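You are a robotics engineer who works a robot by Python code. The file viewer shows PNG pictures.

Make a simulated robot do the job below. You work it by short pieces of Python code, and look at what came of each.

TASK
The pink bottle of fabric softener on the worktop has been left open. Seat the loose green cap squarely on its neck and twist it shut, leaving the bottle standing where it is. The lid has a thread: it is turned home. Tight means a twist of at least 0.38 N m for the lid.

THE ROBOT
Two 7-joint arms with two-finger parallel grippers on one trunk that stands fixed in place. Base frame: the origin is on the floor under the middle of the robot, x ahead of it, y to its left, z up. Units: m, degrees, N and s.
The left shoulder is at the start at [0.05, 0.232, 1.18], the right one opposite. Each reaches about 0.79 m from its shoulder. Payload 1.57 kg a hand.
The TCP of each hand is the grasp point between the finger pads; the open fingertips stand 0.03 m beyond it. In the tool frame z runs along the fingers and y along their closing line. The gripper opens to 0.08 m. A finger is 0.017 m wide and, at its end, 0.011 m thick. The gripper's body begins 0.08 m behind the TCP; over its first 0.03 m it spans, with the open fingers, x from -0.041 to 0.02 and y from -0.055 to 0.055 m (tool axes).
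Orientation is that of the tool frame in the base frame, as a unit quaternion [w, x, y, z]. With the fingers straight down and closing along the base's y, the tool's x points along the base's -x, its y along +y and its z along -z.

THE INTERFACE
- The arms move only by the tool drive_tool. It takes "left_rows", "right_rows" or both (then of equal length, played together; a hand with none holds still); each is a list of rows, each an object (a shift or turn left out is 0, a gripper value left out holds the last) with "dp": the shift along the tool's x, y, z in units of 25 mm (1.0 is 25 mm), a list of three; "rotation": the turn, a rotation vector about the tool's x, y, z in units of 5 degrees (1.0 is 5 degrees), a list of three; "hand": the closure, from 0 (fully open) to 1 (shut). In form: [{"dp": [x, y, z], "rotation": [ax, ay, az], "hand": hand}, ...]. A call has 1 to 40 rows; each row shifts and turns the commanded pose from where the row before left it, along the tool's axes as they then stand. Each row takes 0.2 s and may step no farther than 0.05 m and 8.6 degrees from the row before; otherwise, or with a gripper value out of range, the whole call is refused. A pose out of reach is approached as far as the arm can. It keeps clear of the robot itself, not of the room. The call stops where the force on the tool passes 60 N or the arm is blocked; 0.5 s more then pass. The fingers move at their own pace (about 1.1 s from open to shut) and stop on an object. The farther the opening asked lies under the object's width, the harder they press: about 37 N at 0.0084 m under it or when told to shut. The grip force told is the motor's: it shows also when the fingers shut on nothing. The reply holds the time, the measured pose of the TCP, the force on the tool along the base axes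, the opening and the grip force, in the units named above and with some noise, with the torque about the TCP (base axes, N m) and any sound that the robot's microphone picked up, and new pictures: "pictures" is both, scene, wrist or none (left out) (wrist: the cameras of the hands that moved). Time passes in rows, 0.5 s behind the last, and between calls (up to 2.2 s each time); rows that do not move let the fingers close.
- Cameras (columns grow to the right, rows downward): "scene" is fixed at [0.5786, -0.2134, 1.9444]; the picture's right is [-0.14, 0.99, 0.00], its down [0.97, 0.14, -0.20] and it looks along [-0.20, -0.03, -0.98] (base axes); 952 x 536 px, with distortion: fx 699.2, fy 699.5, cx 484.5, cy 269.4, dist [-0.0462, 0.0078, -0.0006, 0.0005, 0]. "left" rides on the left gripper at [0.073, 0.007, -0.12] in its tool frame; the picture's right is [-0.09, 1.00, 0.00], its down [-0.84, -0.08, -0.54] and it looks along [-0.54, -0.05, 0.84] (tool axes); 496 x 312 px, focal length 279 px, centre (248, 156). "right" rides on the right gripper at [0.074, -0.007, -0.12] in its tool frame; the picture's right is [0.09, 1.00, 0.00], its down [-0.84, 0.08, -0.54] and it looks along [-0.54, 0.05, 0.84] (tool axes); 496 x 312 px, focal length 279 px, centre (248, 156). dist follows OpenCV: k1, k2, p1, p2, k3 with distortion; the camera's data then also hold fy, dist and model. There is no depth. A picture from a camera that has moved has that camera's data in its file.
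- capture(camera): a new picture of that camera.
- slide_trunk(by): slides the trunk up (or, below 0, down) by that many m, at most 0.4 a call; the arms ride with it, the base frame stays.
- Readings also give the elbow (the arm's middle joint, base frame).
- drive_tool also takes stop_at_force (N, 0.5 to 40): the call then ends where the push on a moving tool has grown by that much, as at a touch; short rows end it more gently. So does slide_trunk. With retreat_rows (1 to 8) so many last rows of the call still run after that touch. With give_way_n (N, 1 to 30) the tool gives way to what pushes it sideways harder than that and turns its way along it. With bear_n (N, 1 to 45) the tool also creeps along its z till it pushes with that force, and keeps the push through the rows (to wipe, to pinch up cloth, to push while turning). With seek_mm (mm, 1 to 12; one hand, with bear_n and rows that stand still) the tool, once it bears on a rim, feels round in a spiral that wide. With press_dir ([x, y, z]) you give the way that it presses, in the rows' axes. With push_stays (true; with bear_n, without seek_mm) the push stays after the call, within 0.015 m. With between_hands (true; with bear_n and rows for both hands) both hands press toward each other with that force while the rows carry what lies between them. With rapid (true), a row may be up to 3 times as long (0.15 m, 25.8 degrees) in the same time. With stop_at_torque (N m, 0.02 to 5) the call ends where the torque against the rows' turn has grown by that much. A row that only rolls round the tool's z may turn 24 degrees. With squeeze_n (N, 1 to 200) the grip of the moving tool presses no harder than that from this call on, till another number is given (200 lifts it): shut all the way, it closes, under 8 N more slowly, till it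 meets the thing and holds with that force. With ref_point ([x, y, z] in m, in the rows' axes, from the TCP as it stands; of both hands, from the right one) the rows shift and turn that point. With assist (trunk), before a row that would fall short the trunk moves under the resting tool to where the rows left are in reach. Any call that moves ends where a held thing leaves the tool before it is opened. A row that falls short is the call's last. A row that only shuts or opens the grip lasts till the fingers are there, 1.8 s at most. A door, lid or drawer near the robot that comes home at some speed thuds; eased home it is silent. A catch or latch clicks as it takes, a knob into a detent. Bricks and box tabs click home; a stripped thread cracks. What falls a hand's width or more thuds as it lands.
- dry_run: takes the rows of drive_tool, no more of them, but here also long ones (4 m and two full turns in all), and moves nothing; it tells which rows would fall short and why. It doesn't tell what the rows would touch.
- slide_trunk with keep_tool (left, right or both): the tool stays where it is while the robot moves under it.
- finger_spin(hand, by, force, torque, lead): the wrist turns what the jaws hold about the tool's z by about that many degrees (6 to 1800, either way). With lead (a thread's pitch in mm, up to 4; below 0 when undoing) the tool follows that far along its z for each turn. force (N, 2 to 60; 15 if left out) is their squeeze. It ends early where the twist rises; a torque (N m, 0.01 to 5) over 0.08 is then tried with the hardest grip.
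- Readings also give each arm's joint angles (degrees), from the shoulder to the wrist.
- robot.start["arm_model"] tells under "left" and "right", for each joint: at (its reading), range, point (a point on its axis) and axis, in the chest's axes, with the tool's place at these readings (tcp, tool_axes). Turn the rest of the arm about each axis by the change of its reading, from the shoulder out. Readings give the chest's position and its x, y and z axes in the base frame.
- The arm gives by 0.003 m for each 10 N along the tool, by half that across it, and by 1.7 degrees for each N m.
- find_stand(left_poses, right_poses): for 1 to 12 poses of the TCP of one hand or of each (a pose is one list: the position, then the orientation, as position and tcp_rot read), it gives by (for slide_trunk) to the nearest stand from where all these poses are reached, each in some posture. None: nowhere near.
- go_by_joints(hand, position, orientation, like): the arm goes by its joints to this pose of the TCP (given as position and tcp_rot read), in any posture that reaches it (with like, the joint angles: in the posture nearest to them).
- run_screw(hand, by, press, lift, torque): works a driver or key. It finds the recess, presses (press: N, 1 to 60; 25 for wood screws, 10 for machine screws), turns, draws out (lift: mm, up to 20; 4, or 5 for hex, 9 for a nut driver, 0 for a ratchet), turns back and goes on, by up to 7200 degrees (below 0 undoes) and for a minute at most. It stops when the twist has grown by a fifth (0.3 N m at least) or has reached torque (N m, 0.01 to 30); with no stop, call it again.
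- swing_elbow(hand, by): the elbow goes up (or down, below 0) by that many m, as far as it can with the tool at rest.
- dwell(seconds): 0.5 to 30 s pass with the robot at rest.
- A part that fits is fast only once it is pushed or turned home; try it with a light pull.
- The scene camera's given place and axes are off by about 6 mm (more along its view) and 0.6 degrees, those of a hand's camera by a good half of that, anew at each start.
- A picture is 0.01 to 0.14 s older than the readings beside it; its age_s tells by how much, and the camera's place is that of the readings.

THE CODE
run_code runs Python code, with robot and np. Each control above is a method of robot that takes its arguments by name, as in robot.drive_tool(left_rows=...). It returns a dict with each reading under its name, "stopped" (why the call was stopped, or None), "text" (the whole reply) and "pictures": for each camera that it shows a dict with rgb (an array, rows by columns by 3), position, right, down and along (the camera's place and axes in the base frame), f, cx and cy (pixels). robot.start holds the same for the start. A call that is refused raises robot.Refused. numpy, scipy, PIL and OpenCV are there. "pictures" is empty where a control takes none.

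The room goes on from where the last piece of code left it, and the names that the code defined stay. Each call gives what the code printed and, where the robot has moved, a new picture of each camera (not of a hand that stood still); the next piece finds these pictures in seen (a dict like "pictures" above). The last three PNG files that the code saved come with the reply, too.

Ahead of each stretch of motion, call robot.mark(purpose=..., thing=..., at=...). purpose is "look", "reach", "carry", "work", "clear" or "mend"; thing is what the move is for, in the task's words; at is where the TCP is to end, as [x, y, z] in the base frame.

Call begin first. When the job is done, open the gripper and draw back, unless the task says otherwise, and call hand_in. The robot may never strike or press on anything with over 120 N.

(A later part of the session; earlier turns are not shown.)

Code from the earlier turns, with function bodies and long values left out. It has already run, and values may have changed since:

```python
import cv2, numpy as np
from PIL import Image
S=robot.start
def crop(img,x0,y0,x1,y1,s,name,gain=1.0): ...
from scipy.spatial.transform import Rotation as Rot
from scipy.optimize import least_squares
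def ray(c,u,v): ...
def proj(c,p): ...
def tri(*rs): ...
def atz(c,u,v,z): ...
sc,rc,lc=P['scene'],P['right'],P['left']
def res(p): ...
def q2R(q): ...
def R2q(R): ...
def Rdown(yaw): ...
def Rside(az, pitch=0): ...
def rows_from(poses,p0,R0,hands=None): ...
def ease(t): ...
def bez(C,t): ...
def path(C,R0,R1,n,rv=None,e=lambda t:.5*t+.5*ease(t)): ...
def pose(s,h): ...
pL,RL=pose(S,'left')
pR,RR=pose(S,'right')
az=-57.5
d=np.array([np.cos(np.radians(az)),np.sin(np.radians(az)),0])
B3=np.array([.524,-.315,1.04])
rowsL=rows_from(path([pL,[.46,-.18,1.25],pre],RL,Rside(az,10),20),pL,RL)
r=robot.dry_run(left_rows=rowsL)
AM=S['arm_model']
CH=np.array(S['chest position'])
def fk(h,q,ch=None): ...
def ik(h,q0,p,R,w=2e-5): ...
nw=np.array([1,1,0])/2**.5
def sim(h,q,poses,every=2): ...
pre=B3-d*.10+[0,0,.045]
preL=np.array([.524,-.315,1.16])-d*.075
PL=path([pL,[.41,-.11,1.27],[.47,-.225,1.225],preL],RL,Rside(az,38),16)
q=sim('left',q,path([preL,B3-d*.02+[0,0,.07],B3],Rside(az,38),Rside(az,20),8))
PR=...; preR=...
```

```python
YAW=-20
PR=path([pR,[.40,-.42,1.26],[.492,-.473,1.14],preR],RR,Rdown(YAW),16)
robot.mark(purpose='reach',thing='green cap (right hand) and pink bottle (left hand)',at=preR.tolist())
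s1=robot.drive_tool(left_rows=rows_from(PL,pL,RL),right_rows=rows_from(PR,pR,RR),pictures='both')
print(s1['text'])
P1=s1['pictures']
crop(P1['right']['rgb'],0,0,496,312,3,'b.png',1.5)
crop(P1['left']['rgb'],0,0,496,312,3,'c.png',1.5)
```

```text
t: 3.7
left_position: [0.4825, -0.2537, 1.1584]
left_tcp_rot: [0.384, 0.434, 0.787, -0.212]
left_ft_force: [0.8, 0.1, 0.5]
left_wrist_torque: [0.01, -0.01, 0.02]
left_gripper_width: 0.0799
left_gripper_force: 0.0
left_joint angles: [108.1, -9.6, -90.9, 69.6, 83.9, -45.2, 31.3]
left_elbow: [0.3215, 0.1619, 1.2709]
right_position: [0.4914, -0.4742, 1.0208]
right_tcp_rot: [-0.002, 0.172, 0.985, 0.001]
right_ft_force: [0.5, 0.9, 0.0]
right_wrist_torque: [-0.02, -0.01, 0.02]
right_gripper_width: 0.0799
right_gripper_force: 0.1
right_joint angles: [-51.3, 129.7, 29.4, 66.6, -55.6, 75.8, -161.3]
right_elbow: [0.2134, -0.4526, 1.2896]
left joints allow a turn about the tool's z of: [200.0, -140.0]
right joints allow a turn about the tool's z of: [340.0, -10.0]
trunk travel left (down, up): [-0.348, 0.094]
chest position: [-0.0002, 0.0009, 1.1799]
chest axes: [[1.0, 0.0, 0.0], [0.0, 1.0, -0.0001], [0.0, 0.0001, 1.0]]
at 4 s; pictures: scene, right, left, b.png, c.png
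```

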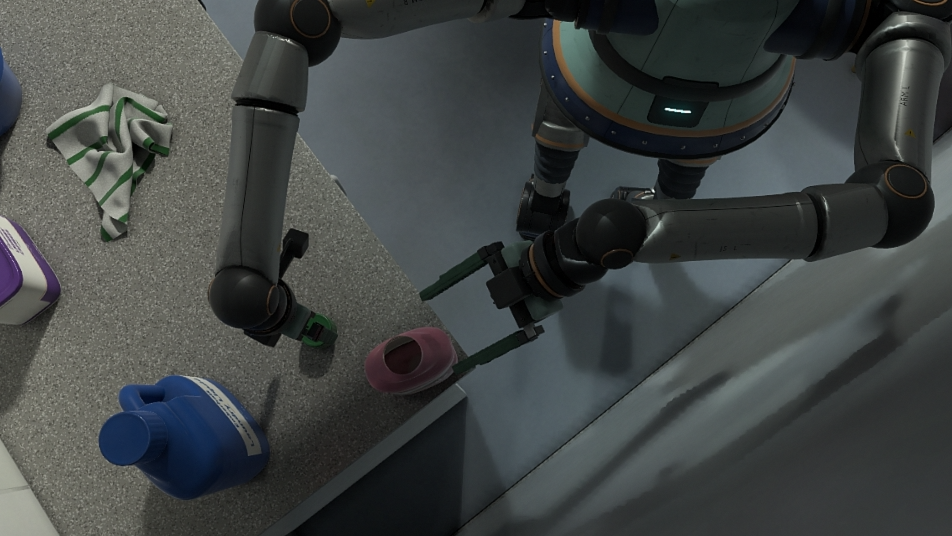

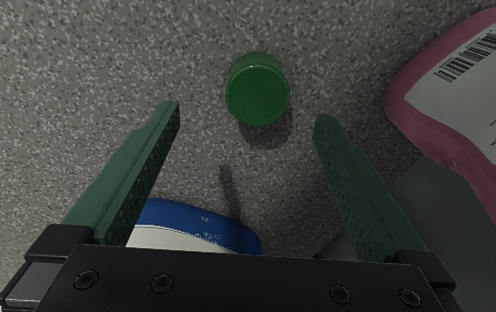

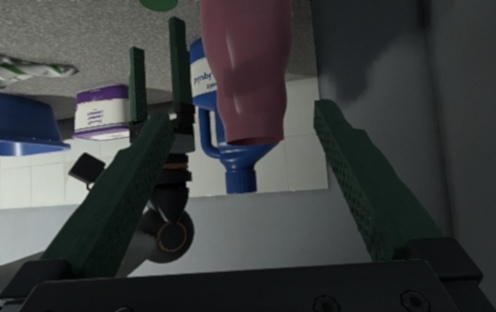

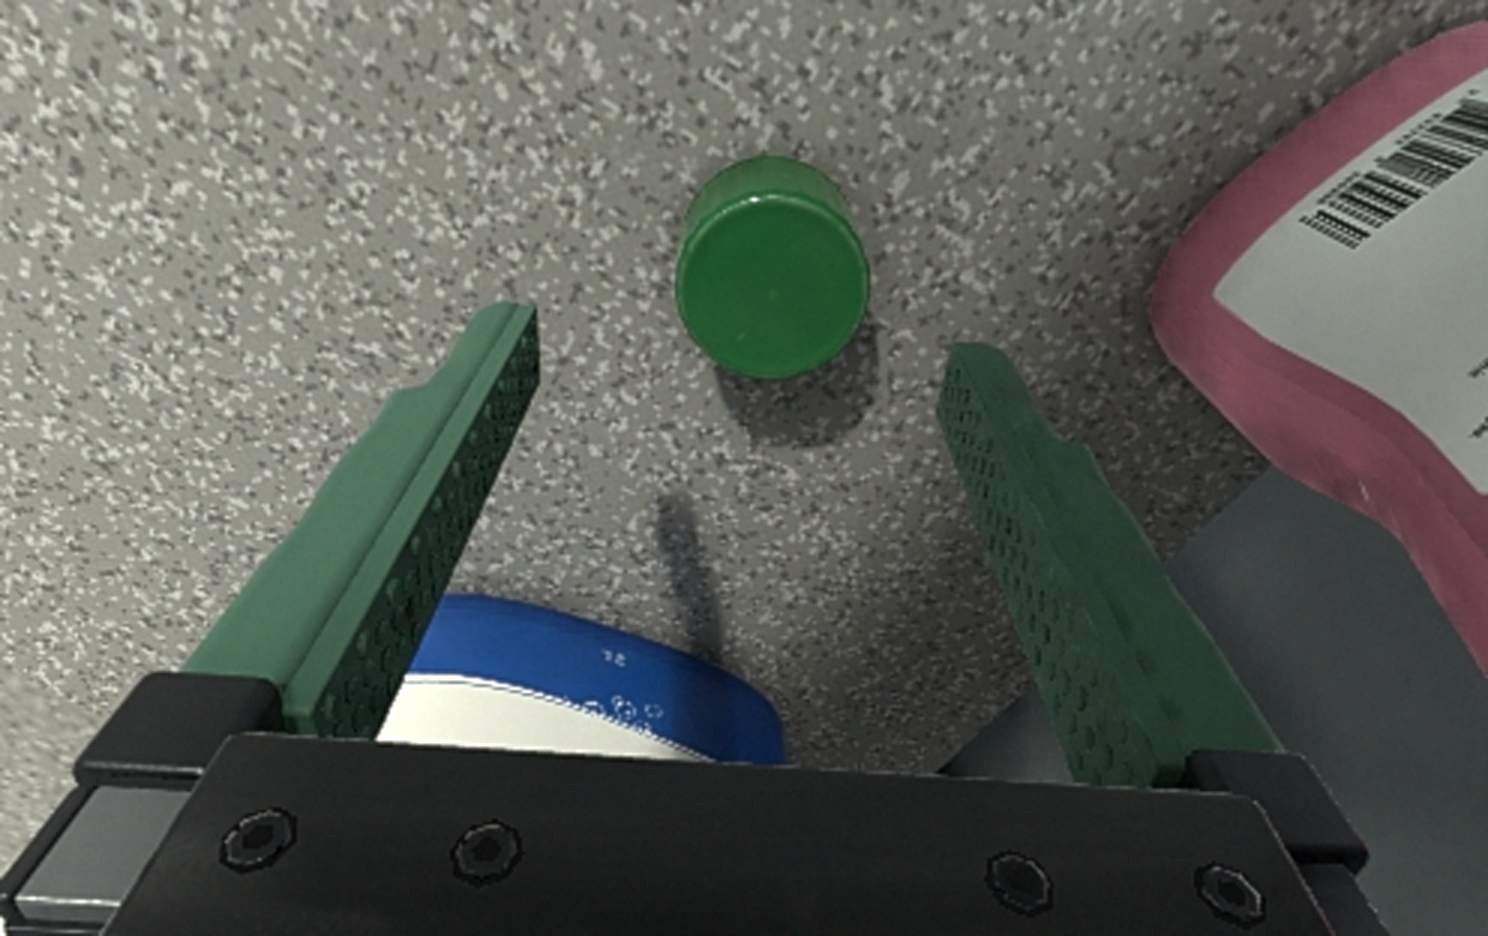

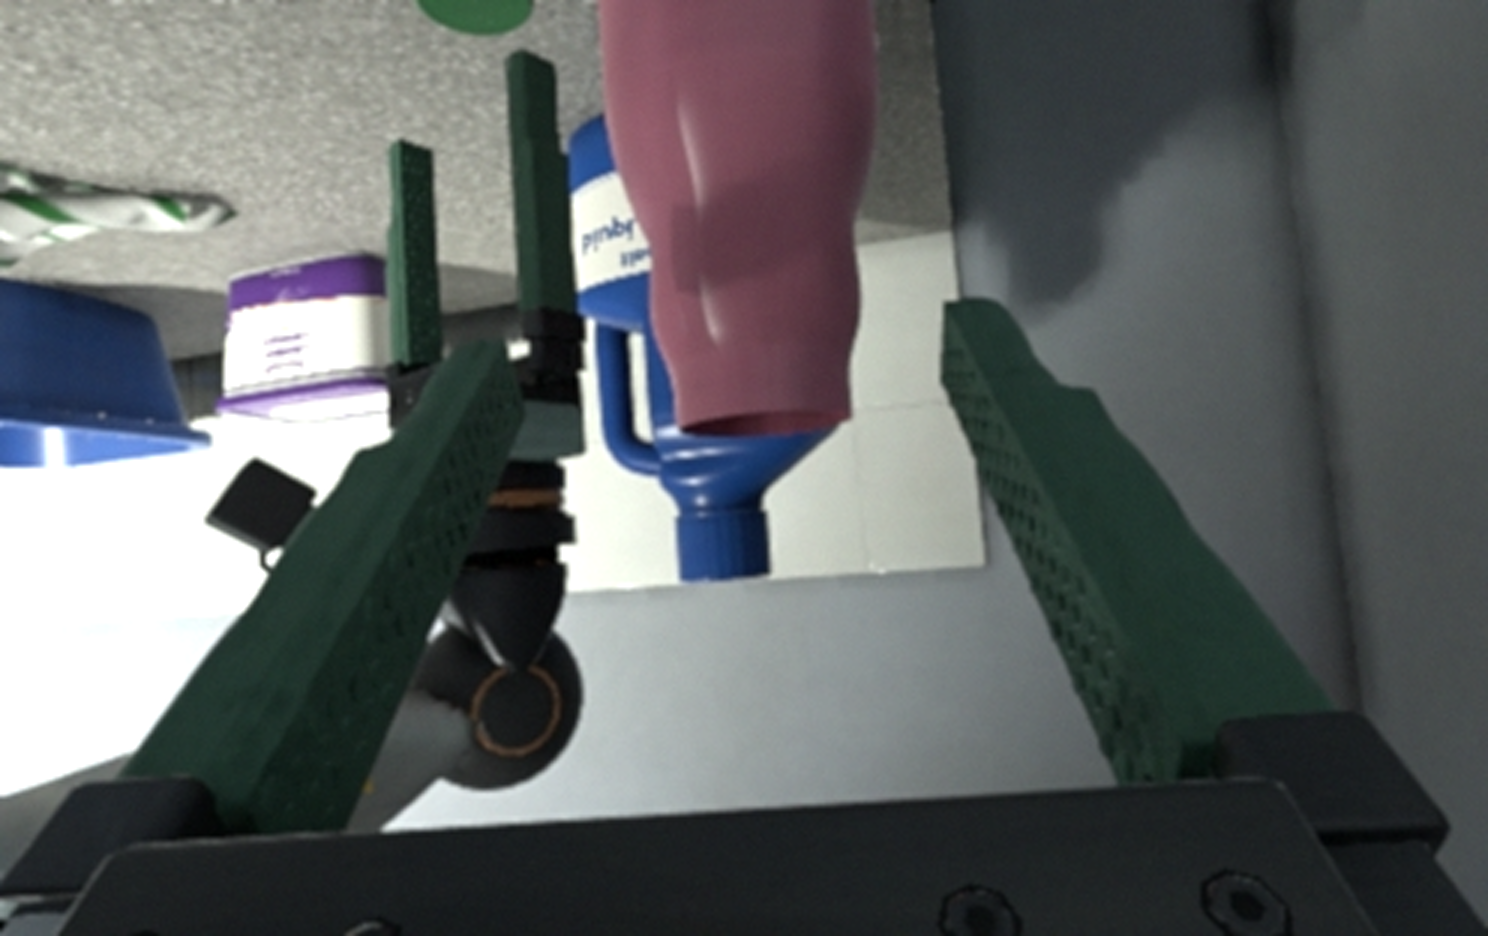

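```python
def cap_avg(cam,n=3):
    cs=[]
    for i in range(n):
        r=robot.capture(camera=cam);cs.append(r['pictures'][cam])
    c=dict(cs[-1]);c['rgb']=np.mean([x['rgb'] for x in cs],0).astype(np.uint8)
    for k in('position','right','down','along'): c[k]=np.mean([x[k] for x in cs],0)
    return c,r
sc1,r=cap_avg('scene',2);rc1,r=cap_avg('right',2);lc1,r=cap_avg('left',2)
print(r['text'])
for h,c,c0 in(('left',lc1,lc),('right',rc1,rc)):
    for s,cc in((s1,c),(s1,P1[h]),(S,c0)):
        p,R=pose(s,h);print(h,R.inv().apply(cc['position']-p).round(4),R.inv().apply(cc['along']).round(4),cc['position'])
def overlay(c,box,s,name,pts=(),gain=1.6,gamma=1.0):
    x0,y0,x1,y1=box
    im=(np.clip(c['rgb'][y0:y1,x0:x1]/255*gain,0,1)**gamma*255).astype(np.uint8)
    im=cv2.resize(im,None,fx=s,fy=s,interpolation=cv2.INTER_CUBIC)
    if len(pts):
        for u,v in proj(c,np.array(pts)):
            if abs(u)<3000 and abs(v)<3000: cv2.circle(im,(int((u-x0)*s),int((v-y0)*s)),2,(255,255,0),-1)
    Image.fromarray(im).save(name)
def tips(s,h):
    p,R=pose(s,h);w=s[h+'_gripper_width']/2
    return [p+R.apply([x,y,.03]) for x in(-.0085,.0085) for y in(-w,w)]
overlay(sc1,(350,230,560,410),6,'a.png',tips(s1,'left'),2,.7)
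overlay(rc1,(140,40,360,160),7,'b.png',tips(s1,'right'),1.6,.8)
overlay(lc1,(120,0,350,160),6,'c.png',tips(s1,'left')+tips(s1,'right'),1.6,.8)
```

```text
taken
left [ 0.0728  0.0058 -0.12  ] [-0.5408 -0.0498  0.8397] [ 0.413  -0.1327  1.1748]
left [ 0.0728  0.0058 -0.12  ] [-0.5408 -0.0498  0.8397] [ 0.413  -0.1327  1.1748]
left [ 0.0742  0.0049 -0.1189] [-0.5392 -0.0536  0.8405] [ 0.2737 -0.008   1.4042]
right [ 0.074  -0.0053 -0.1182] [-0.5385  0.0527  0.841 ] [ 0.4204 -0.4544  1.1393]
right [ 0.074  -0.0053 -0.1182] [-0.5385  0.0527  0.841 ] [ 0.4204 -0.4544  1.1393]
right [ 0.0736 -0.0073 -0.1197] [-0.5378  0.0529  0.8414] [ 0.1892 -0.3217  1.404 ]
at 4 s; pictures: a.png, b.png, c.png
```

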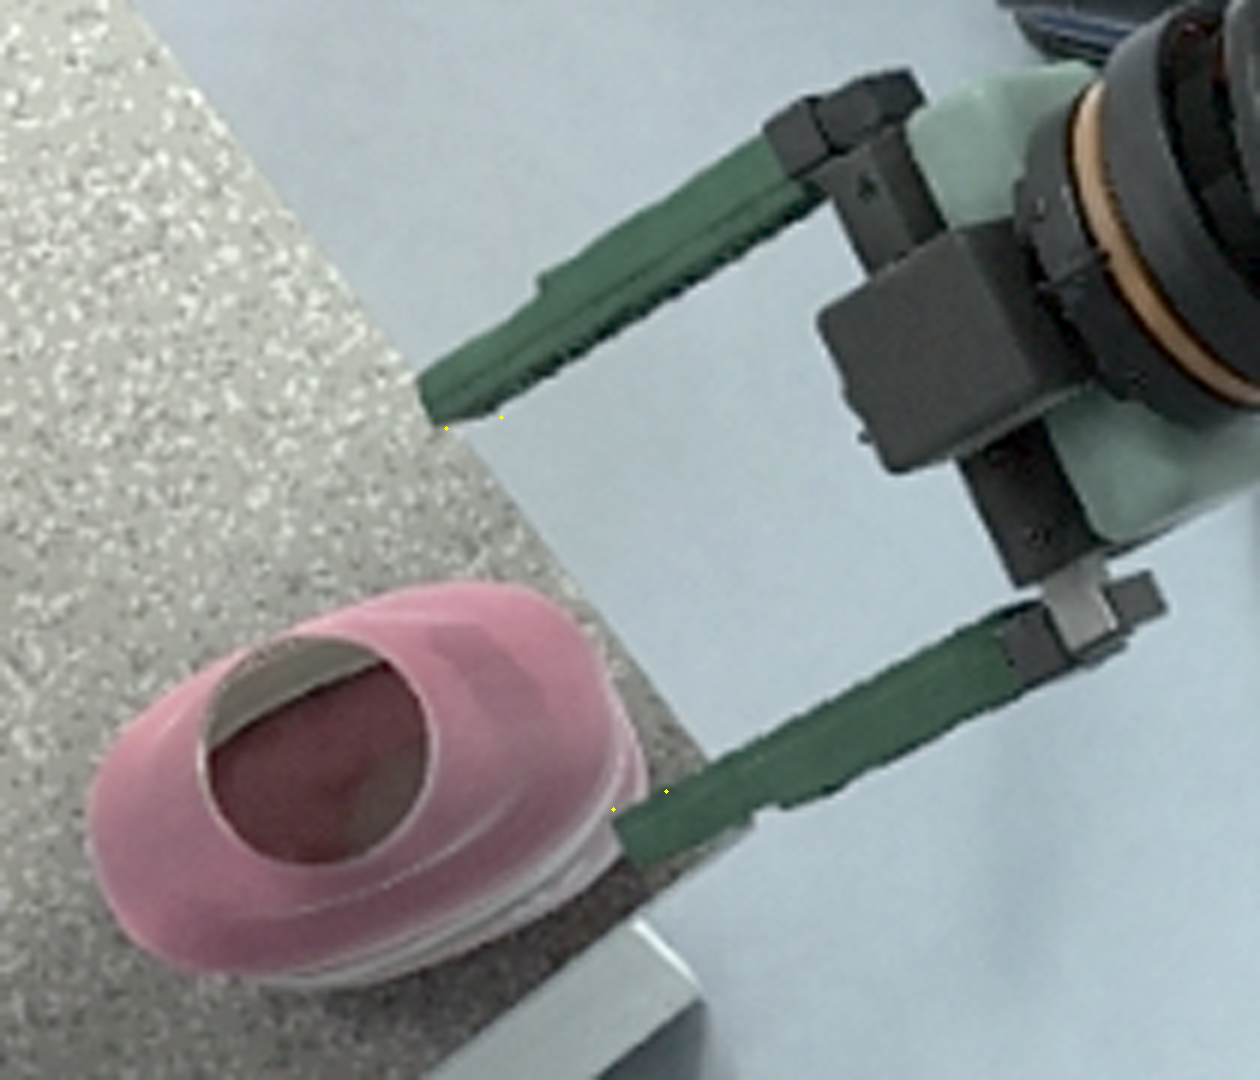

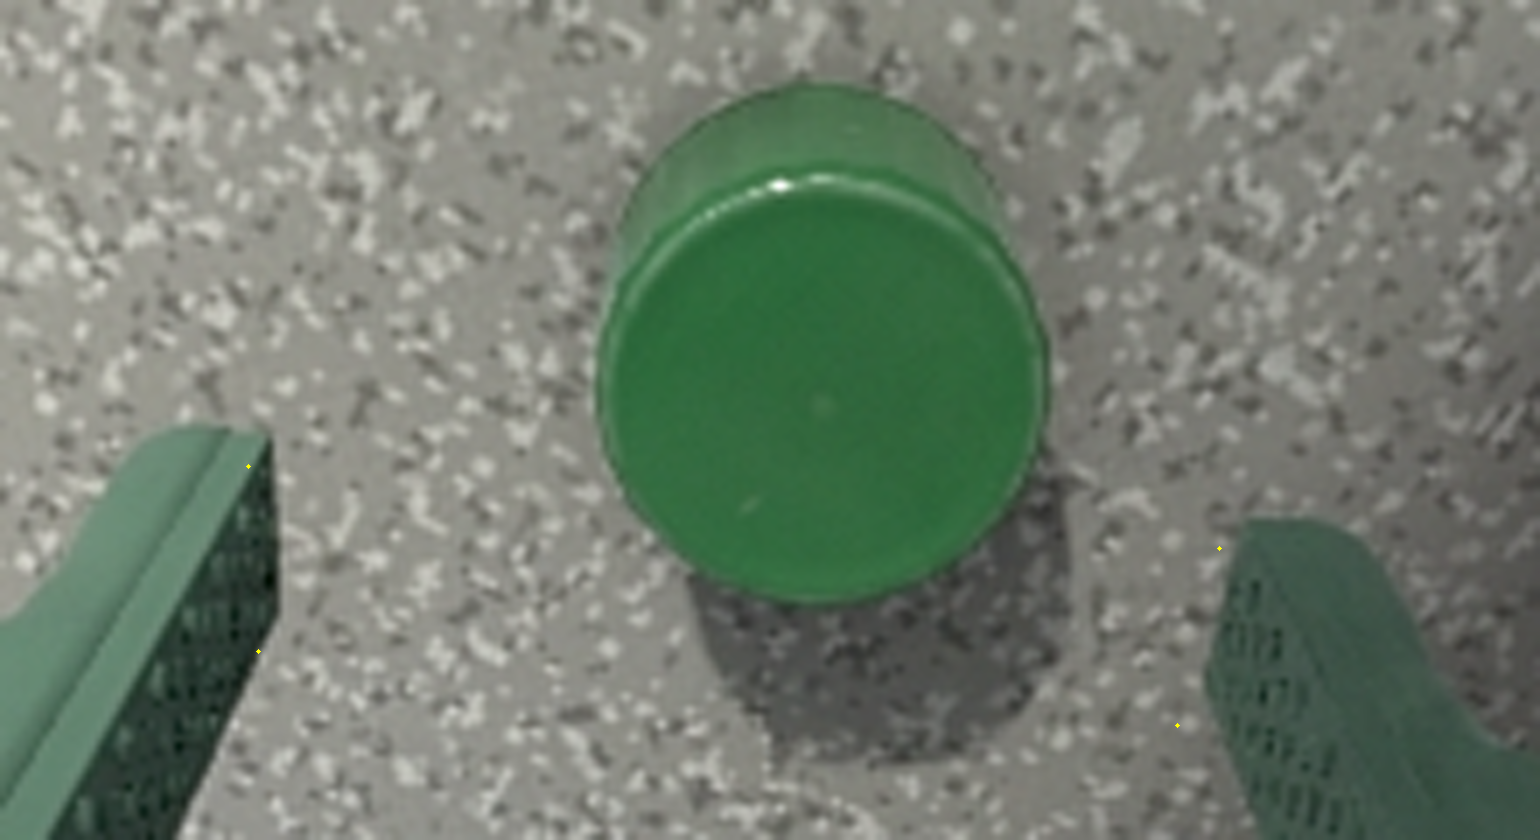

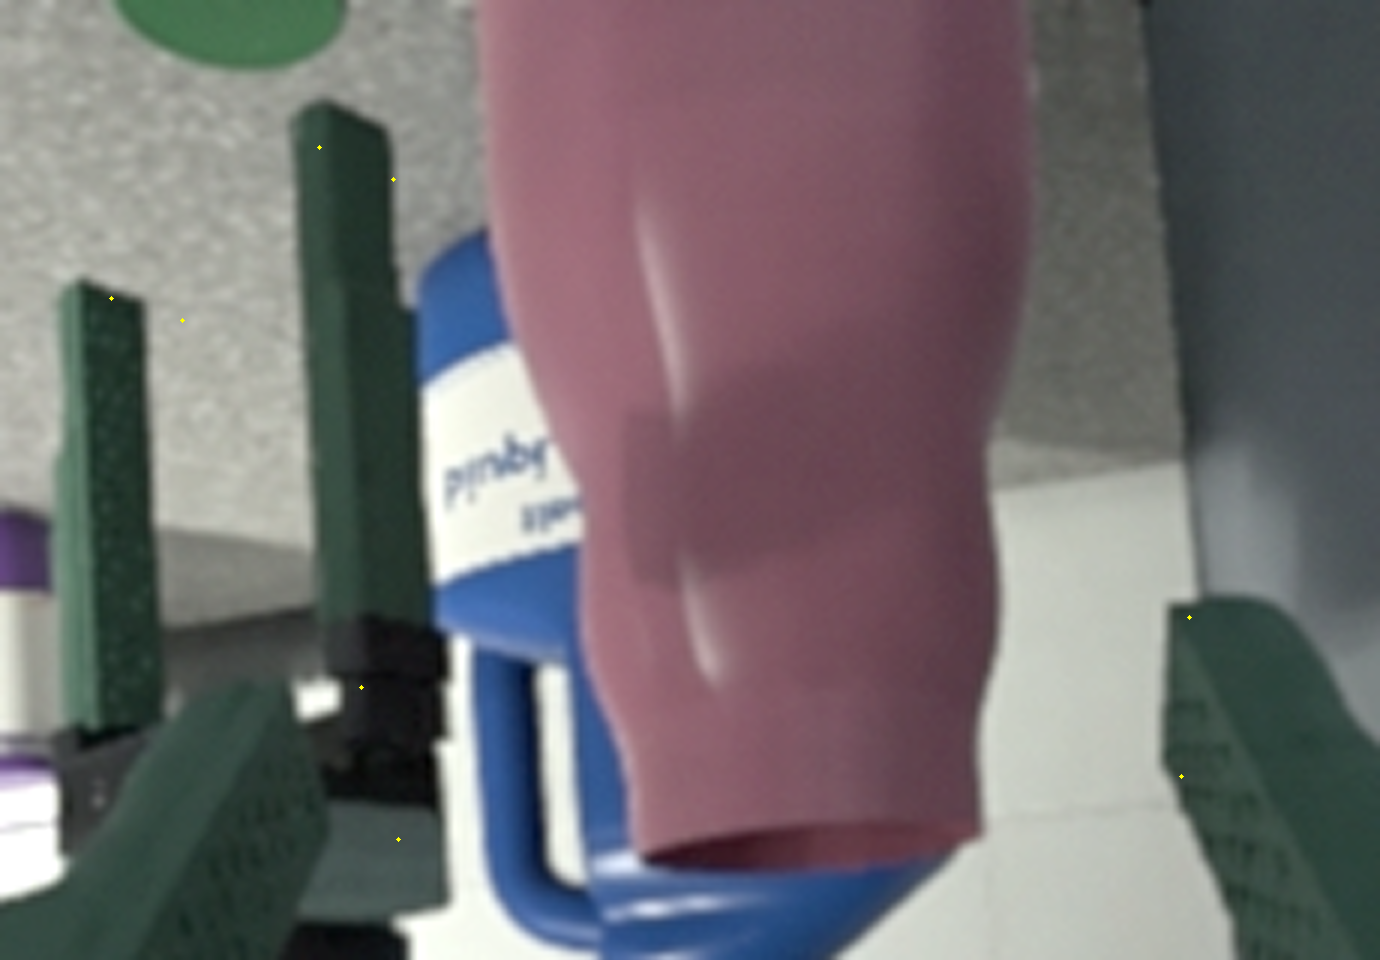

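```python
def cp(pts,off,s): return np.array(pts,float).reshape(-1,2)/s+off
def camR(c): return Rot.from_matrix(np.stack([c['right'],c['down'],c['along']],1))
MT={'left':np.array([.0737,.007,-.12]),'right':np.array([.0737,-.007,-.12])}
def mkR(sg):
    a=np.array([-.5394,-.0513*sg,.8405]);r=np.array([-.0925*sg,.9957,0.]);r-=a*(r@a);r/=np.linalg.norm(r);return Rot.from_matrix(np.stack([r,np.cross(a,r),a],1))
MR={'left':mkR(1),'right':mkR(-1)}
def toolest(s,h,c):
    p,R=pose(s,h);R2=camR(c)*MR[h].inv();Rm=Rot.concatenate([R,R2]).mean()
    return (p+c['position']-Rm.apply(MT[h]))/2,Rm
TP={'L0':(np.array([.3473,-.0132,1.2842]),Rdown(0)),'R0':(np.array([.2631,-.3153,1.2841]),Rdown(0)),'L1':toolest(s1,'left',lc1),'R1':toolest(s1,'right',rc1)}
HN={'L':'left','R':'right'}
th=np.linspace(0,2*np.pi,181)
def circ(c,r,R=None):
    q=np.stack([r*np.cos(th),r*np.sin(th),0*th],1)
    return np.array(c)+(q if R is None else R.apply(q))
def cdist(uv,pts):
    a=uv[:-1];e=uv[1:]-a;out=[]
    for p in pts:
        t=np.clip(((p-a)*e).sum(1)/(e*e).sum(1),0,1);dd=p-a-t[:,None]*e;n=np.linalg.norm(dd,axis=1);i=n.argmin()
        out.append(n[i]*np.sign(e[i,0]*dd[i,1]-e[i,1]*dd[i,0]))
    return np.array(out)
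X0=dict(sc=np.zeros(6),L=np.zeros(6),R=np.zeros(6),f=np.zeros(3),neck=np.array([.524,-.315,1.147,.022]),cap=np.array([.492,-.473,.94,.024]),zt=np.array([.903]),corner=np.array([.515,-.232]),tip=np.array([.0085,.04,.03]),scr=np.array([.02,.018,.033,-.085]))
for k in TP: X0[k]=np.zeros(6)
def tool(X,k):
    p,R=TP[k];return p+X[k][:3],Rot.from_rotvec(X[k][3:])*R
def cam(X,k):
    if k=='sc':
        R=camR(sc);c=dict(sc);c['position']=sc['position']+R.apply(X['sc'][:3]);M=(R*Rot.from_rotvec(X['sc'][3:])).as_matrix();c['f']=sc['f']*(1+X['f'][0]);c['fy']=sc['fy']*(1+X['f'][0])
    else:
        h=HN[k[0]];p,R=tool(X,k);m=X[k[0]]
        c=dict(f=279.1*(1+X['f'][1+(h=='right')]),cx=248.,cy=156.,position=p+R.apply(MT[h]+MR[h].apply(m[:3])));M=(R*MR[h]*Rot.from_rotvec(m[3:])).as_matrix()
    c['right'],c['down'],c['along']=M.T;return c
TIP=[('L1','L1',[(1,-1),(-1,-1),(1,1),(-1,1)],cp([(290,680),(330,835),(1170,604),(1162,762)],(120,0),6)),
('R1','R1',[(1,-1),(-1,-1),(1,1),(-1,1)],cp([(270,430),(279,615),(1245,520),(1205,690)],(140,40),7)),
('L1','R1',[(1,-1),(-1,-1),(1,1)],cp([(80,279),(143,300),(292,120)],(120,0),6)),
('sc','L1',[(-1,-1),(1,-1),(-1,1)],cp([(440,428),(495,415),(610,818)],(350,230),6)),
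('sc','R0',[(-1,-1),(-1,1)],cp([(773,199),(926,219)],(0,0),2)),
('sc','L0',[(-1,-1)],cp([(1335,424)],(0,0),2))]
CIR=[('sc','neck',cp([(197,752),(438,752),(318,632),(318,871)],(350,230),6)),
('L1','neck',cp([(638,855),(984,833),(810,821),(812,871)],(120,0),6)),
('L0','neck',cp([(66,862),(145,815),(250,848),(320,925),(240,978),(130,945)],(0,100),7)),
('R0','neck',cp([(481,915),(520,873),(585,858),(655,877),(696,925)],(150,120),7)),
('R1','top',cp([(597,380),(1050,385),(820,604),(660,538),(985,535),(825,163)],(140,40),7)),
('R1','bot',cp([(820,82),(700,118),(640,185),(940,122),(995,195)],(140,40),7)),
('sc','top',cp([(112,240),(210,140),(210,341),(314,240)],(280,290),6)),
('sc','bot',cp([(342,250)],(280,290),6)),
('L0','top',cp([(110,353),(174,305),(130,233),(40,200),(30,325)],(0,100),7)),
('L0','bot',cp([(135,142),(210,172),(255,245)],(0,100),7)),
('L1','top',cp([(245,69),(150,42),(330,40),(115,0),(348,0)],(120,0),6))]
EXTRA=[]
def resid(X,show=False):
    o=[];C={k:cam(X,k) for k in list(TP)+['sc']}
    def add(n,v):
        v=np.ravel(v);o.append(v)
        if show: print(n,v.round(1))
    add('sc',X['sc']/[.005,.005,.012,.008,.008,.008])
    for k in'LR': add(k,X[k]/[.003,.003,.007,.005,.005,.005])
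    add('f',X['f']/.004);add('tip',(X['tip']-[.0085,.04,.03])/[.0005,.0003,.001])
    for k in TP: add(k,X[k]/([.0006]*3+[.0015]*3))
    for ck,tk,sg,uv in TIP:
        p,R=tool(X,tk);add(ck+tk,(proj(C[ck],p+R.apply([[a*X['tip'][0],b*X['tip'][1],X['tip'][2]] for a,b in sg]))-uv)/.8)
    for ck,w,uv in CIR:
        cc={'neck':lambda:circ(X['neck'][:3],X['neck'][3]),'top':lambda:circ(X['cap'][:3],X['cap'][3]),'bot':lambda:circ([*X['cap'][:2],X['zt'][0]],X['cap'][3])}[w]()
        add(ck+w,cdist(proj(C[ck],cc),uv)/.6)
    co=[*X['corner'],X['zt'][0]]
    add('corner',np.r_[proj(C['sc'],co)-[475.8,367],proj(C['R0'],co)-[277,159.3]])
    x,y1,y2,z=X['scr']
    p,R=tool(X,'R1');add('scrR',(proj(C['R1'],p+R.apply([[x,y,z] for y in(-y2,-y1,y1,y2)]))-cp([(258,839),(486,851),(1019,882),(1229,894)],(0,0),3))/1.5)
    p,R=tool(X,'L1');add('scrL',(proj(C['L1'],p+R.apply([[x,y,z] for y in(y1,y2)]))-cp([(980,918),(1244,902)],(0,0),3))/1.5)
    add('scr',(x-.02)/.005)
    for fn in EXTRA: fn(X,C,add)
    return np.concatenate(o)
def solve(X0):
    ks=list(X0);ns=np.cumsum([0]+[len(X0[k]) for k in ks])
    un=lambda v:{k:v[ns[i]:ns[i+1]] for i,k in enumerate(ks)}
    r=least_squares(lambda v:resid(un(v)),np.concatenate([X0[k] for k in ks]),x_scale=.001,loss='soft_l1',f_scale=2,max_nfev=40)
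    return un(r.x),un(np.sqrt(np.diag(np.linalg.pinv(r.jac.T@r.jac))))
X,SD=solve(X0);resid(X,True)
for k in X: print(k,X[k].round(4),SD[k].round(4))
print(tool(X,'R1')[0],tool(X,'L1')[0])
```

```text
sc [ 0.1 -0.3  0.5 -0.2  0.3  1.1]
L [ 1.   0.4  1.1 -0.5  0.5  0. ]
R [ 0.3  0.4 -0.  -1.1 -1.1 -0.2]
f [ 0.2  0.1 -0.1]
tip [-0.6  1.3 -1. ]
L0 [-0.2 -0.3 -0.2 -0.1 -0.1  0. ]
R0 [ 0.4 -0.8  0.3 -0.2 -0.3 -0.2]
L1 [ 0.1  1.1  0.1 -0.   0.1 -0.1]
R1 [-0.2  0.  -0.2  0.1  0.  -0.1]
L1L1 [ 0.1 -0.1  0.3 -0.4 -0.3 -0.2 -0.   0.6]
R1R1 [ 0.   0.7 -0.1 -0.3  0.2 -0.2 -0.2 -0. ]
L1R1 [-0.4 -0.1  1.2  0.3 -0.6 -0.1]
scL1 [-0.6  0.1 -0.9  0.4  0.4 -0.5]
scR0 [ 0.6  0.5  0.1 -0.6]
scL0 [0.4 0.1]
scneck [0.8 1.2 0.5 0.7]
L1neck [-0.1 -1.6 -0.5  0.5]
L0neck [-0.8 -0.5 -1.2 -0.5 -0.3 -0.5]
R0neck [ 0.1  0.1  0.4 -0.1  0.4]
R1top [-0.6 -0.3  0.8 -0.1  0.3  0. ]
R1bot [ 0.1  0.4  0.2  0.4 -0.4]
sctop [ 0.2  0.3 -0.   0.4]
scbot [-0.2]
L0top [-0.6 -0.1  0.6 -0.1 -0.1]
L0bot [-0.1 -0.  -0.4]
L1top [ 0.6  0.5 -0.7 -1.3  0. ]
corner [ 0.3  0.  -0.5 -0. ]
scrR [ 0.  -0.1  0.1  0.1  0.1 -0.1  0.1 -0.1]
scrL [-0.  -0.2 -0.1  0.3]
scr [-0.7]
sc [ 0.0006 -0.0014  0.0063 -0.0015  0.0021  0.0085] [0.0027 0.0028 0.0037 0.0035 0.0032 0.0027]
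L [ 0.003   0.0012  0.0075 -0.0026  0.0023  0.    ] [0.0005 0.0006 0.0013 0.0025 0.0025 0.0023]
R [ 0.001   0.0013 -0.0002 -0.0056 -0.0053 -0.0012] [0.0004 0.0007 0.0013 0.0029 0.0025 0.0028]
f [ 0.0006  0.0004 -0.0003] [0.0039 0.0034 0.0037]
neck [ 0.5264 -0.3124  1.1463  0.022 ] [0.0007 0.0007 0.0009 0.0002]
cap [ 0.4951 -0.4669  0.9453  0.0239] [0.0006 0.0007 0.0012 0.0002]
zt [0.9107] [0.0016]
corner [ 0.5149 -0.2332] [0.0016 0.0014]
tip [0.0082 0.0404 0.029 ] [0.0002 0.0002 0.0008]
scr [ 0.0163  0.0192  0.035  -0.0862] [0.0026 0.0008 0.0015 0.0018]
L0 [-0.0001 -0.0002 -0.0001 -0.0001 -0.0002  0.0001] [0.0005 0.0006 0.0006 0.0014 0.0014 0.0014]
R0 [ 0.0002 -0.0005  0.0002 -0.0004 -0.0004 -0.0004] [0.0005 0.0006 0.0006 0.0015 0.0015 0.0015]
L1 [ 0.      0.0007  0.0001 -0.      0.0001 -0.0001] [0.0005 0.0006 0.0005 0.0014 0.0014 0.0014]
R1 [-0.0001  0.     -0.0001  0.0001  0.     -0.0001] [0.0005 0.0006 0.0006 0.0015 0.0015 0.0015]
[ 0.49139401 -0.47326589  1.01973822] [ 0.48221182 -0.25357841  1.15887766]
at 4 s; pictures: none, as the robot has not moved
```

```python
C={k:cam(X,k) for k in list(TP)+['sc']}
IM={'sc':sc,'L0':lc,'R0':rc,'L1':lc1,'R1':rc1}
for k in C: C[k]['rgb']=IM[k]['rgb']
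SIL={'sc':cp([(503,470),(520,412),(570,354),(640,301),(800,234),(880,221),(950,228),(1000,268),(1050,360),(1068,415),(1050,480),(1000,528),(940,563),(850,602),(760,627),(610,612),(550,582),(515,530)],(280,290),6),
'L1':cp([(476,10),(482,150),(493,250),(520,345),(555,430),(580,500),(579,600),(592,680),(622,750),(630,810),(1029,10),(1034,150),(1029,260),(1010,370),(988,450),(994,520),(1000,600),(994,660),(979,720),(980,790)],(120,0),6),
'R0':cp([(700,180),(600,200),(500,247),(450,295),(425,400),(438,490),(405,570),(385,630),(376,710),(400,775),(440,825),(478,875),(770,200),(803,270),(812,370),(799,455),(825,540),(833,640),(812,710),(760,780),(710,855)],(150,120),7),
'L0':cp([(760,133),(680,160),(600,222),(500,310),(440,398),(350,462),(250,560),(185,640),(163,705),(125,770),(840,160),(900,250),(880,310),(540,735),(450,815),(380,880)],(0,100),7),
'R1':cp([(1450,33),(1350,92),(1250,163),(1180,235),(1149,310),(1175,380),(1250,455),(1330,500),(1400,545),(1450,620)],(0,0),3)}
rays=[ray(C[k],u,v) for k in SIL for u,v in SIL[k]]
O=np.array([r[0] for r in rays]);D=np.array([r[1] for r in rays])
zk=np.array([.911,.92,.94,.96,.98,1.0,1.02,1.04,1.06,1.075,1.09,1.105,1.12,1.132,1.146]);zz=np.linspace(.911,1.146,236)
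Q=O[:,None,:2]+D[:,None,:2]*((zz[None]-O[:,2:3])/D[:,2:3])[...,None];n=len(zk)
def rb(p):
    a=np.interp(zz,zk,p[4:4+n]);b=np.interp(zz,zk,p[4+n:]);e=np.interp(zz,[1.08,1.132],[p[3],2])
    c,s=np.cos(p[2]),np.sin(p[2]);q=Q-p[:2];x=q@[c,s];y=q@[-s,c]
    g=(abs(x/a)**e+abs(y/b)**e)**(1/e);dist=np.hypot(x,y)*(1-1/g)
    sm=lambda v:np.diff(np.diff(v)/np.diff(zk))*.002
    return np.r_[dist.min(1),sm(p[4:4+n]),2*sm(p[4+n:]),p[3+n]-.022,p[2+n]-.022,p[-1]-.022]
a0=np.interp(zk,[1.08,1.13],[.056,.022]);b0=np.interp(zk,[1.08,1.13],[.033,.022])
r=least_squares(rb,np.r_[.5264,-.3124,np.radians(-57.5),2.5,a0,b0],loss='soft_l1',f_scale=.001,x_scale='jac')
pb=r.x;print(pb[:2].round(4),np.degrees(pb[2]),pb[3],np.std(r.fun[:len(O)]))
print(np.c_[zk,pb[4:4+n],pb[4+n:]].round(4))
```

```text
[ 0.5259 -0.3131] -59.73349782052904 2.5345214961439293 0.0007409529469126963
[[0.911  0.054  0.0301]
 [0.92   0.0569 0.0324]
 [0.94   0.0571 0.0336]
 [0.96   0.0572 0.0344]
 [0.98   0.0552 0.0321]
 [1.     0.047  0.0293]
 [1.02   0.0527 0.0298]
 [1.04   0.0551 0.0327]
 [1.06   0.0568 0.0334]
 [1.075  0.0564 0.0327]
 [1.09   0.0501 0.0288]
 [1.105  0.0396 0.0256]
 [1.12   0.0285 0.0256]
 [1.132  0.0222 0.0225]
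 [1.146  0.0219 0.0215]]
at 4 s; pictures: none, as the robot has not moved
```

```python
az=-59.2;d=np.array([np.cos(np.radians(az)),np.sin(np.radians(az)),0])
pL1,RL1=tool(X,'L1');pR1,RR1=tool(X,'R1')
gL=np.array([.5261,-.3128,1.055])-d*.004;RgL=Rside(az,15)
gR=np.array([.4951,-.4669,.9495])
PL=path([pL1,gL-d*.045+[0,0,.085],gL-d*.012+[0,0,.045],gL],RL1,RgL,10)
PR=path([pR1,gR+[0,0,.04],gR],RR1,Rdown(YAW),10)
def bdist(Pn):
    z=Pn[:,2];a=np.interp(z,zk,pb[4:4+n]);b=np.interp(z,zk,pb[4+n:]);e=np.interp(z,[1.08,1.132],[pb[3],2])
    c,s=np.cos(pb[2]),np.sin(pb[2]);q=Pn[:,:2]-pb[:2];x=q@[c,s];y=q@[-s,c]
    g=(abs(x/a)**e+abs(y/b)**e)**(1/e);return np.where(z>1.147,1,np.hypot(x,y)*(1-1/g)).min()
fing=np.array([[x,y,z] for x in(-.0085,.0085) for y in(-.04,.04) for z in np.linspace(-.08,.03,12)])
body=np.array([[x,y,-.08] for x in np.linspace(-.041,.02,8) for y in(-.02,0,.02)]+[[.074,0,-.095],[.1,0,-.11]])
for p,R in PL: print(p.round(3),round(bdist(p+R.apply(fing)),4),round(bdist(p+R.apply(body)),4))
sim('left',s1['left_joint angles'],PL)
rest=[([.495,-.467,1.1],Rdown(YAW)),([.5,-.44,1.2],Rdown(YAW)),([.526,-.3124,1.22],Rdown(YAW)),([.526,-.3124,1.175],Rdown(YAW))]+[([.526,-.3124,1.165],Rdown(YAW-20*k)) for k in range(1,16)]
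print(robot.dry_run(left_rows=rows_from(PL+[PL[-1]]*len(rest),pL1,RL1),right_rows=rows_from(PR+rest,pR1,RR1))['text'])
```

```text
[ 0.486 -0.257  1.155] 0.0316 0.1947
[ 0.491 -0.262  1.149] 0.0272 0.1602
[ 0.496 -0.269  1.14 ] 0.022 0.1489
[ 0.502 -0.276  1.129] 0.016 0.1282
[ 0.508 -0.284  1.117] 0.0127 0.0888
[ 0.513 -0.292  1.103] 0.0092 0.0738
[ 0.517 -0.298  1.089] 0.0068 0.0547
[ 0.521 -0.304  1.075] 0.0063 0.0395
[ 0.523 -0.307  1.064] 0.0065 0.0304
[ 0.524 -0.309  1.055] 0.0064 0.0256
1 [ 0.491 -0.262  1.149] [106. -10. -92.  69.  80. -40.  33.] err 0.0 elbow [0.325 0.161 1.258] wall 0.344 worst 0.347
3 [ 0.502 -0.276  1.129] [102. -11. -95.  67.  71. -33.  38.] err 0.0 elbow [0.328 0.155 1.238] wall 0.342 worst 0.345
5 [ 0.513 -0.292  1.103] [ 96. -13. -96.  64.  57. -26.  45.] err 0.0 elbow [0.331 0.146 1.205] wall 0.337 worst 0.339
7 [ 0.521 -0.304  1.075] [ 87. -15. -93.  61.  41. -22.  50.] err 0.0 elbow [0.329 0.138 1.162] wall 0.33 worst 0.33
9 [ 0.524 -0.309  1.055] [ 79. -16. -90.  58.  30. -19.  52.] err 0.0 elbow [0.323 0.133 1.128] wall 0.322 worst 0.323
every row is in reach
at 4 s; pictures: scene
```

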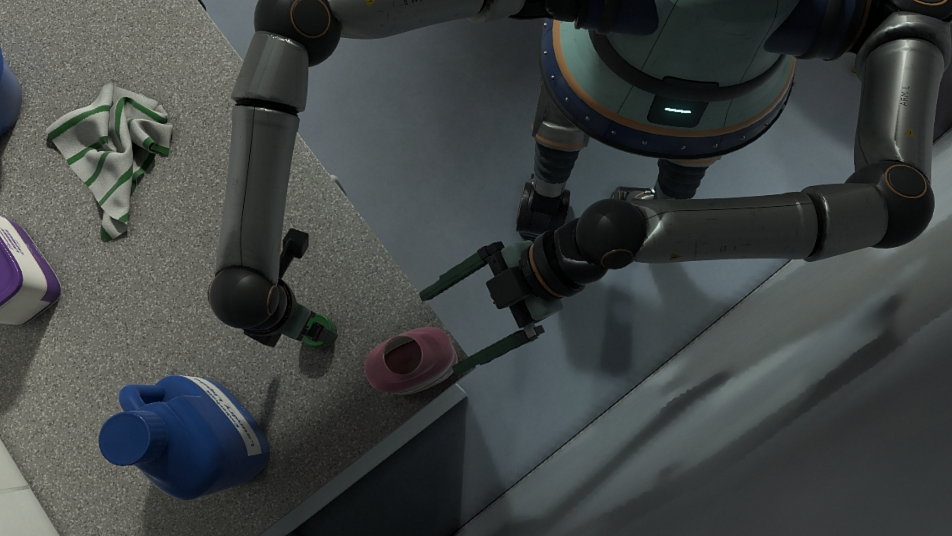

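```python
robot.mark(purpose='reach',thing='green cap (right hand) and pink bottle (left hand)',at=gR.tolist())
s2=robot.drive_tool(left_rows=rows_from(PL,pL1,RL1),right_rows=rows_from(PR,pR1,RR1,hands=[None]*3+[.07,.14,.2]+[None]*4),pictures='both')
print(s2['text'])
P2=s2['pictures']
TP['L2']=toolest(s2,'left',P2['left']);TP['R2']=toolest(s2,'right',P2['right']);X['L2']=np.zeros(6);X['R2']=np.zeros(6)
print(TP['L2'][0],gL,np.degrees((TP['L2'][1]*RgL.inv()).as_rotvec()));print(TP['R2'][0],gR,np.degrees((TP['R2'][1]*Rdown(YAW).inv()).as_rotvec()))
def cv(k,pic):
    c=cam(X,k);c['rgb']=pic['rgb'];return c
overlay(cv('sc',P2['scene']),(280,250,530,430),5,'a.png',list(circ(X['neck'][:3],X['neck'][3])[::10])+tips(s2,'left'),2,.7)
overlay(cv('R2',P2['right']),(100,40,400,280),4,'b.png',list(circ(X['cap'][:3],X['cap'][3])[::6])+list(circ([*X['cap'][:2],X['zt'][0]],X['cap'][3])[::6]),1.6,.8)
overlay(cv('L2',P2['left']),(0,0,496,312),3,'c.png',[],1.6,.8)
```

```text
t: 6.2
left_position: [0.5233, -0.3091, 1.0551]
left_tcp_rot: [0.529, 0.391, 0.691, -0.3]
left_ft_force: [-0.4, -0.1, -0.2]
left_wrist_torque: [-0.02, -0.02, -0.04]
left_gripper_width: 0.0799
left_gripper_force: 0.1
left_joint angles: [80.0, -15.7, -91.1, 58.2, 29.3, -18.8, 54.2]
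left_elbow: [0.3233, 0.1323, 1.1333]
right_position: [0.4963, -0.4666, 0.9492]
right_tcp_rot: [0.0, 0.175, 0.985, 0.0]
right_ft_force: [0.4, 0.4, -0.2]
right_wrist_torque: [0.01, 0.01, -0.03]
right_gripper_width: 0.0639
right_gripper_force: 0.1
right_joint angles: [-60.1, 130.3, 29.2, 67.6, -55.7, 66.1, -159.7]
right_elbow: [0.2307, -0.4498, 1.2628]
left joints allow a turn about the tool's z of: [320.0, -90.0]
right joints allow a turn about the tool's z of: [340.0, -10.0]
trunk travel left (down, up): [-0.348, 0.094]
chest position: [-0.0004, 0.0009, 1.1799]
chest axes: [[1.0, 0.0, 0.0002], [0.0, 1.0, -0.0001], [-0.0002, 0.0001, 1.0]]
[ 0.52310118 -0.30923798  1.05533449] [ 0.52405183 -0.30936416  1.055     ] [0.03995726 0.07075129 0.16642262]
[ 0.49582001 -0.46627326  0.94942203] [ 0.4951 -0.4669  0.9495] [-0.03358462 -0.0264282  -0.19765134]
at 6 s; pictures: scene, right, left, a.png, b.png, c.png
```

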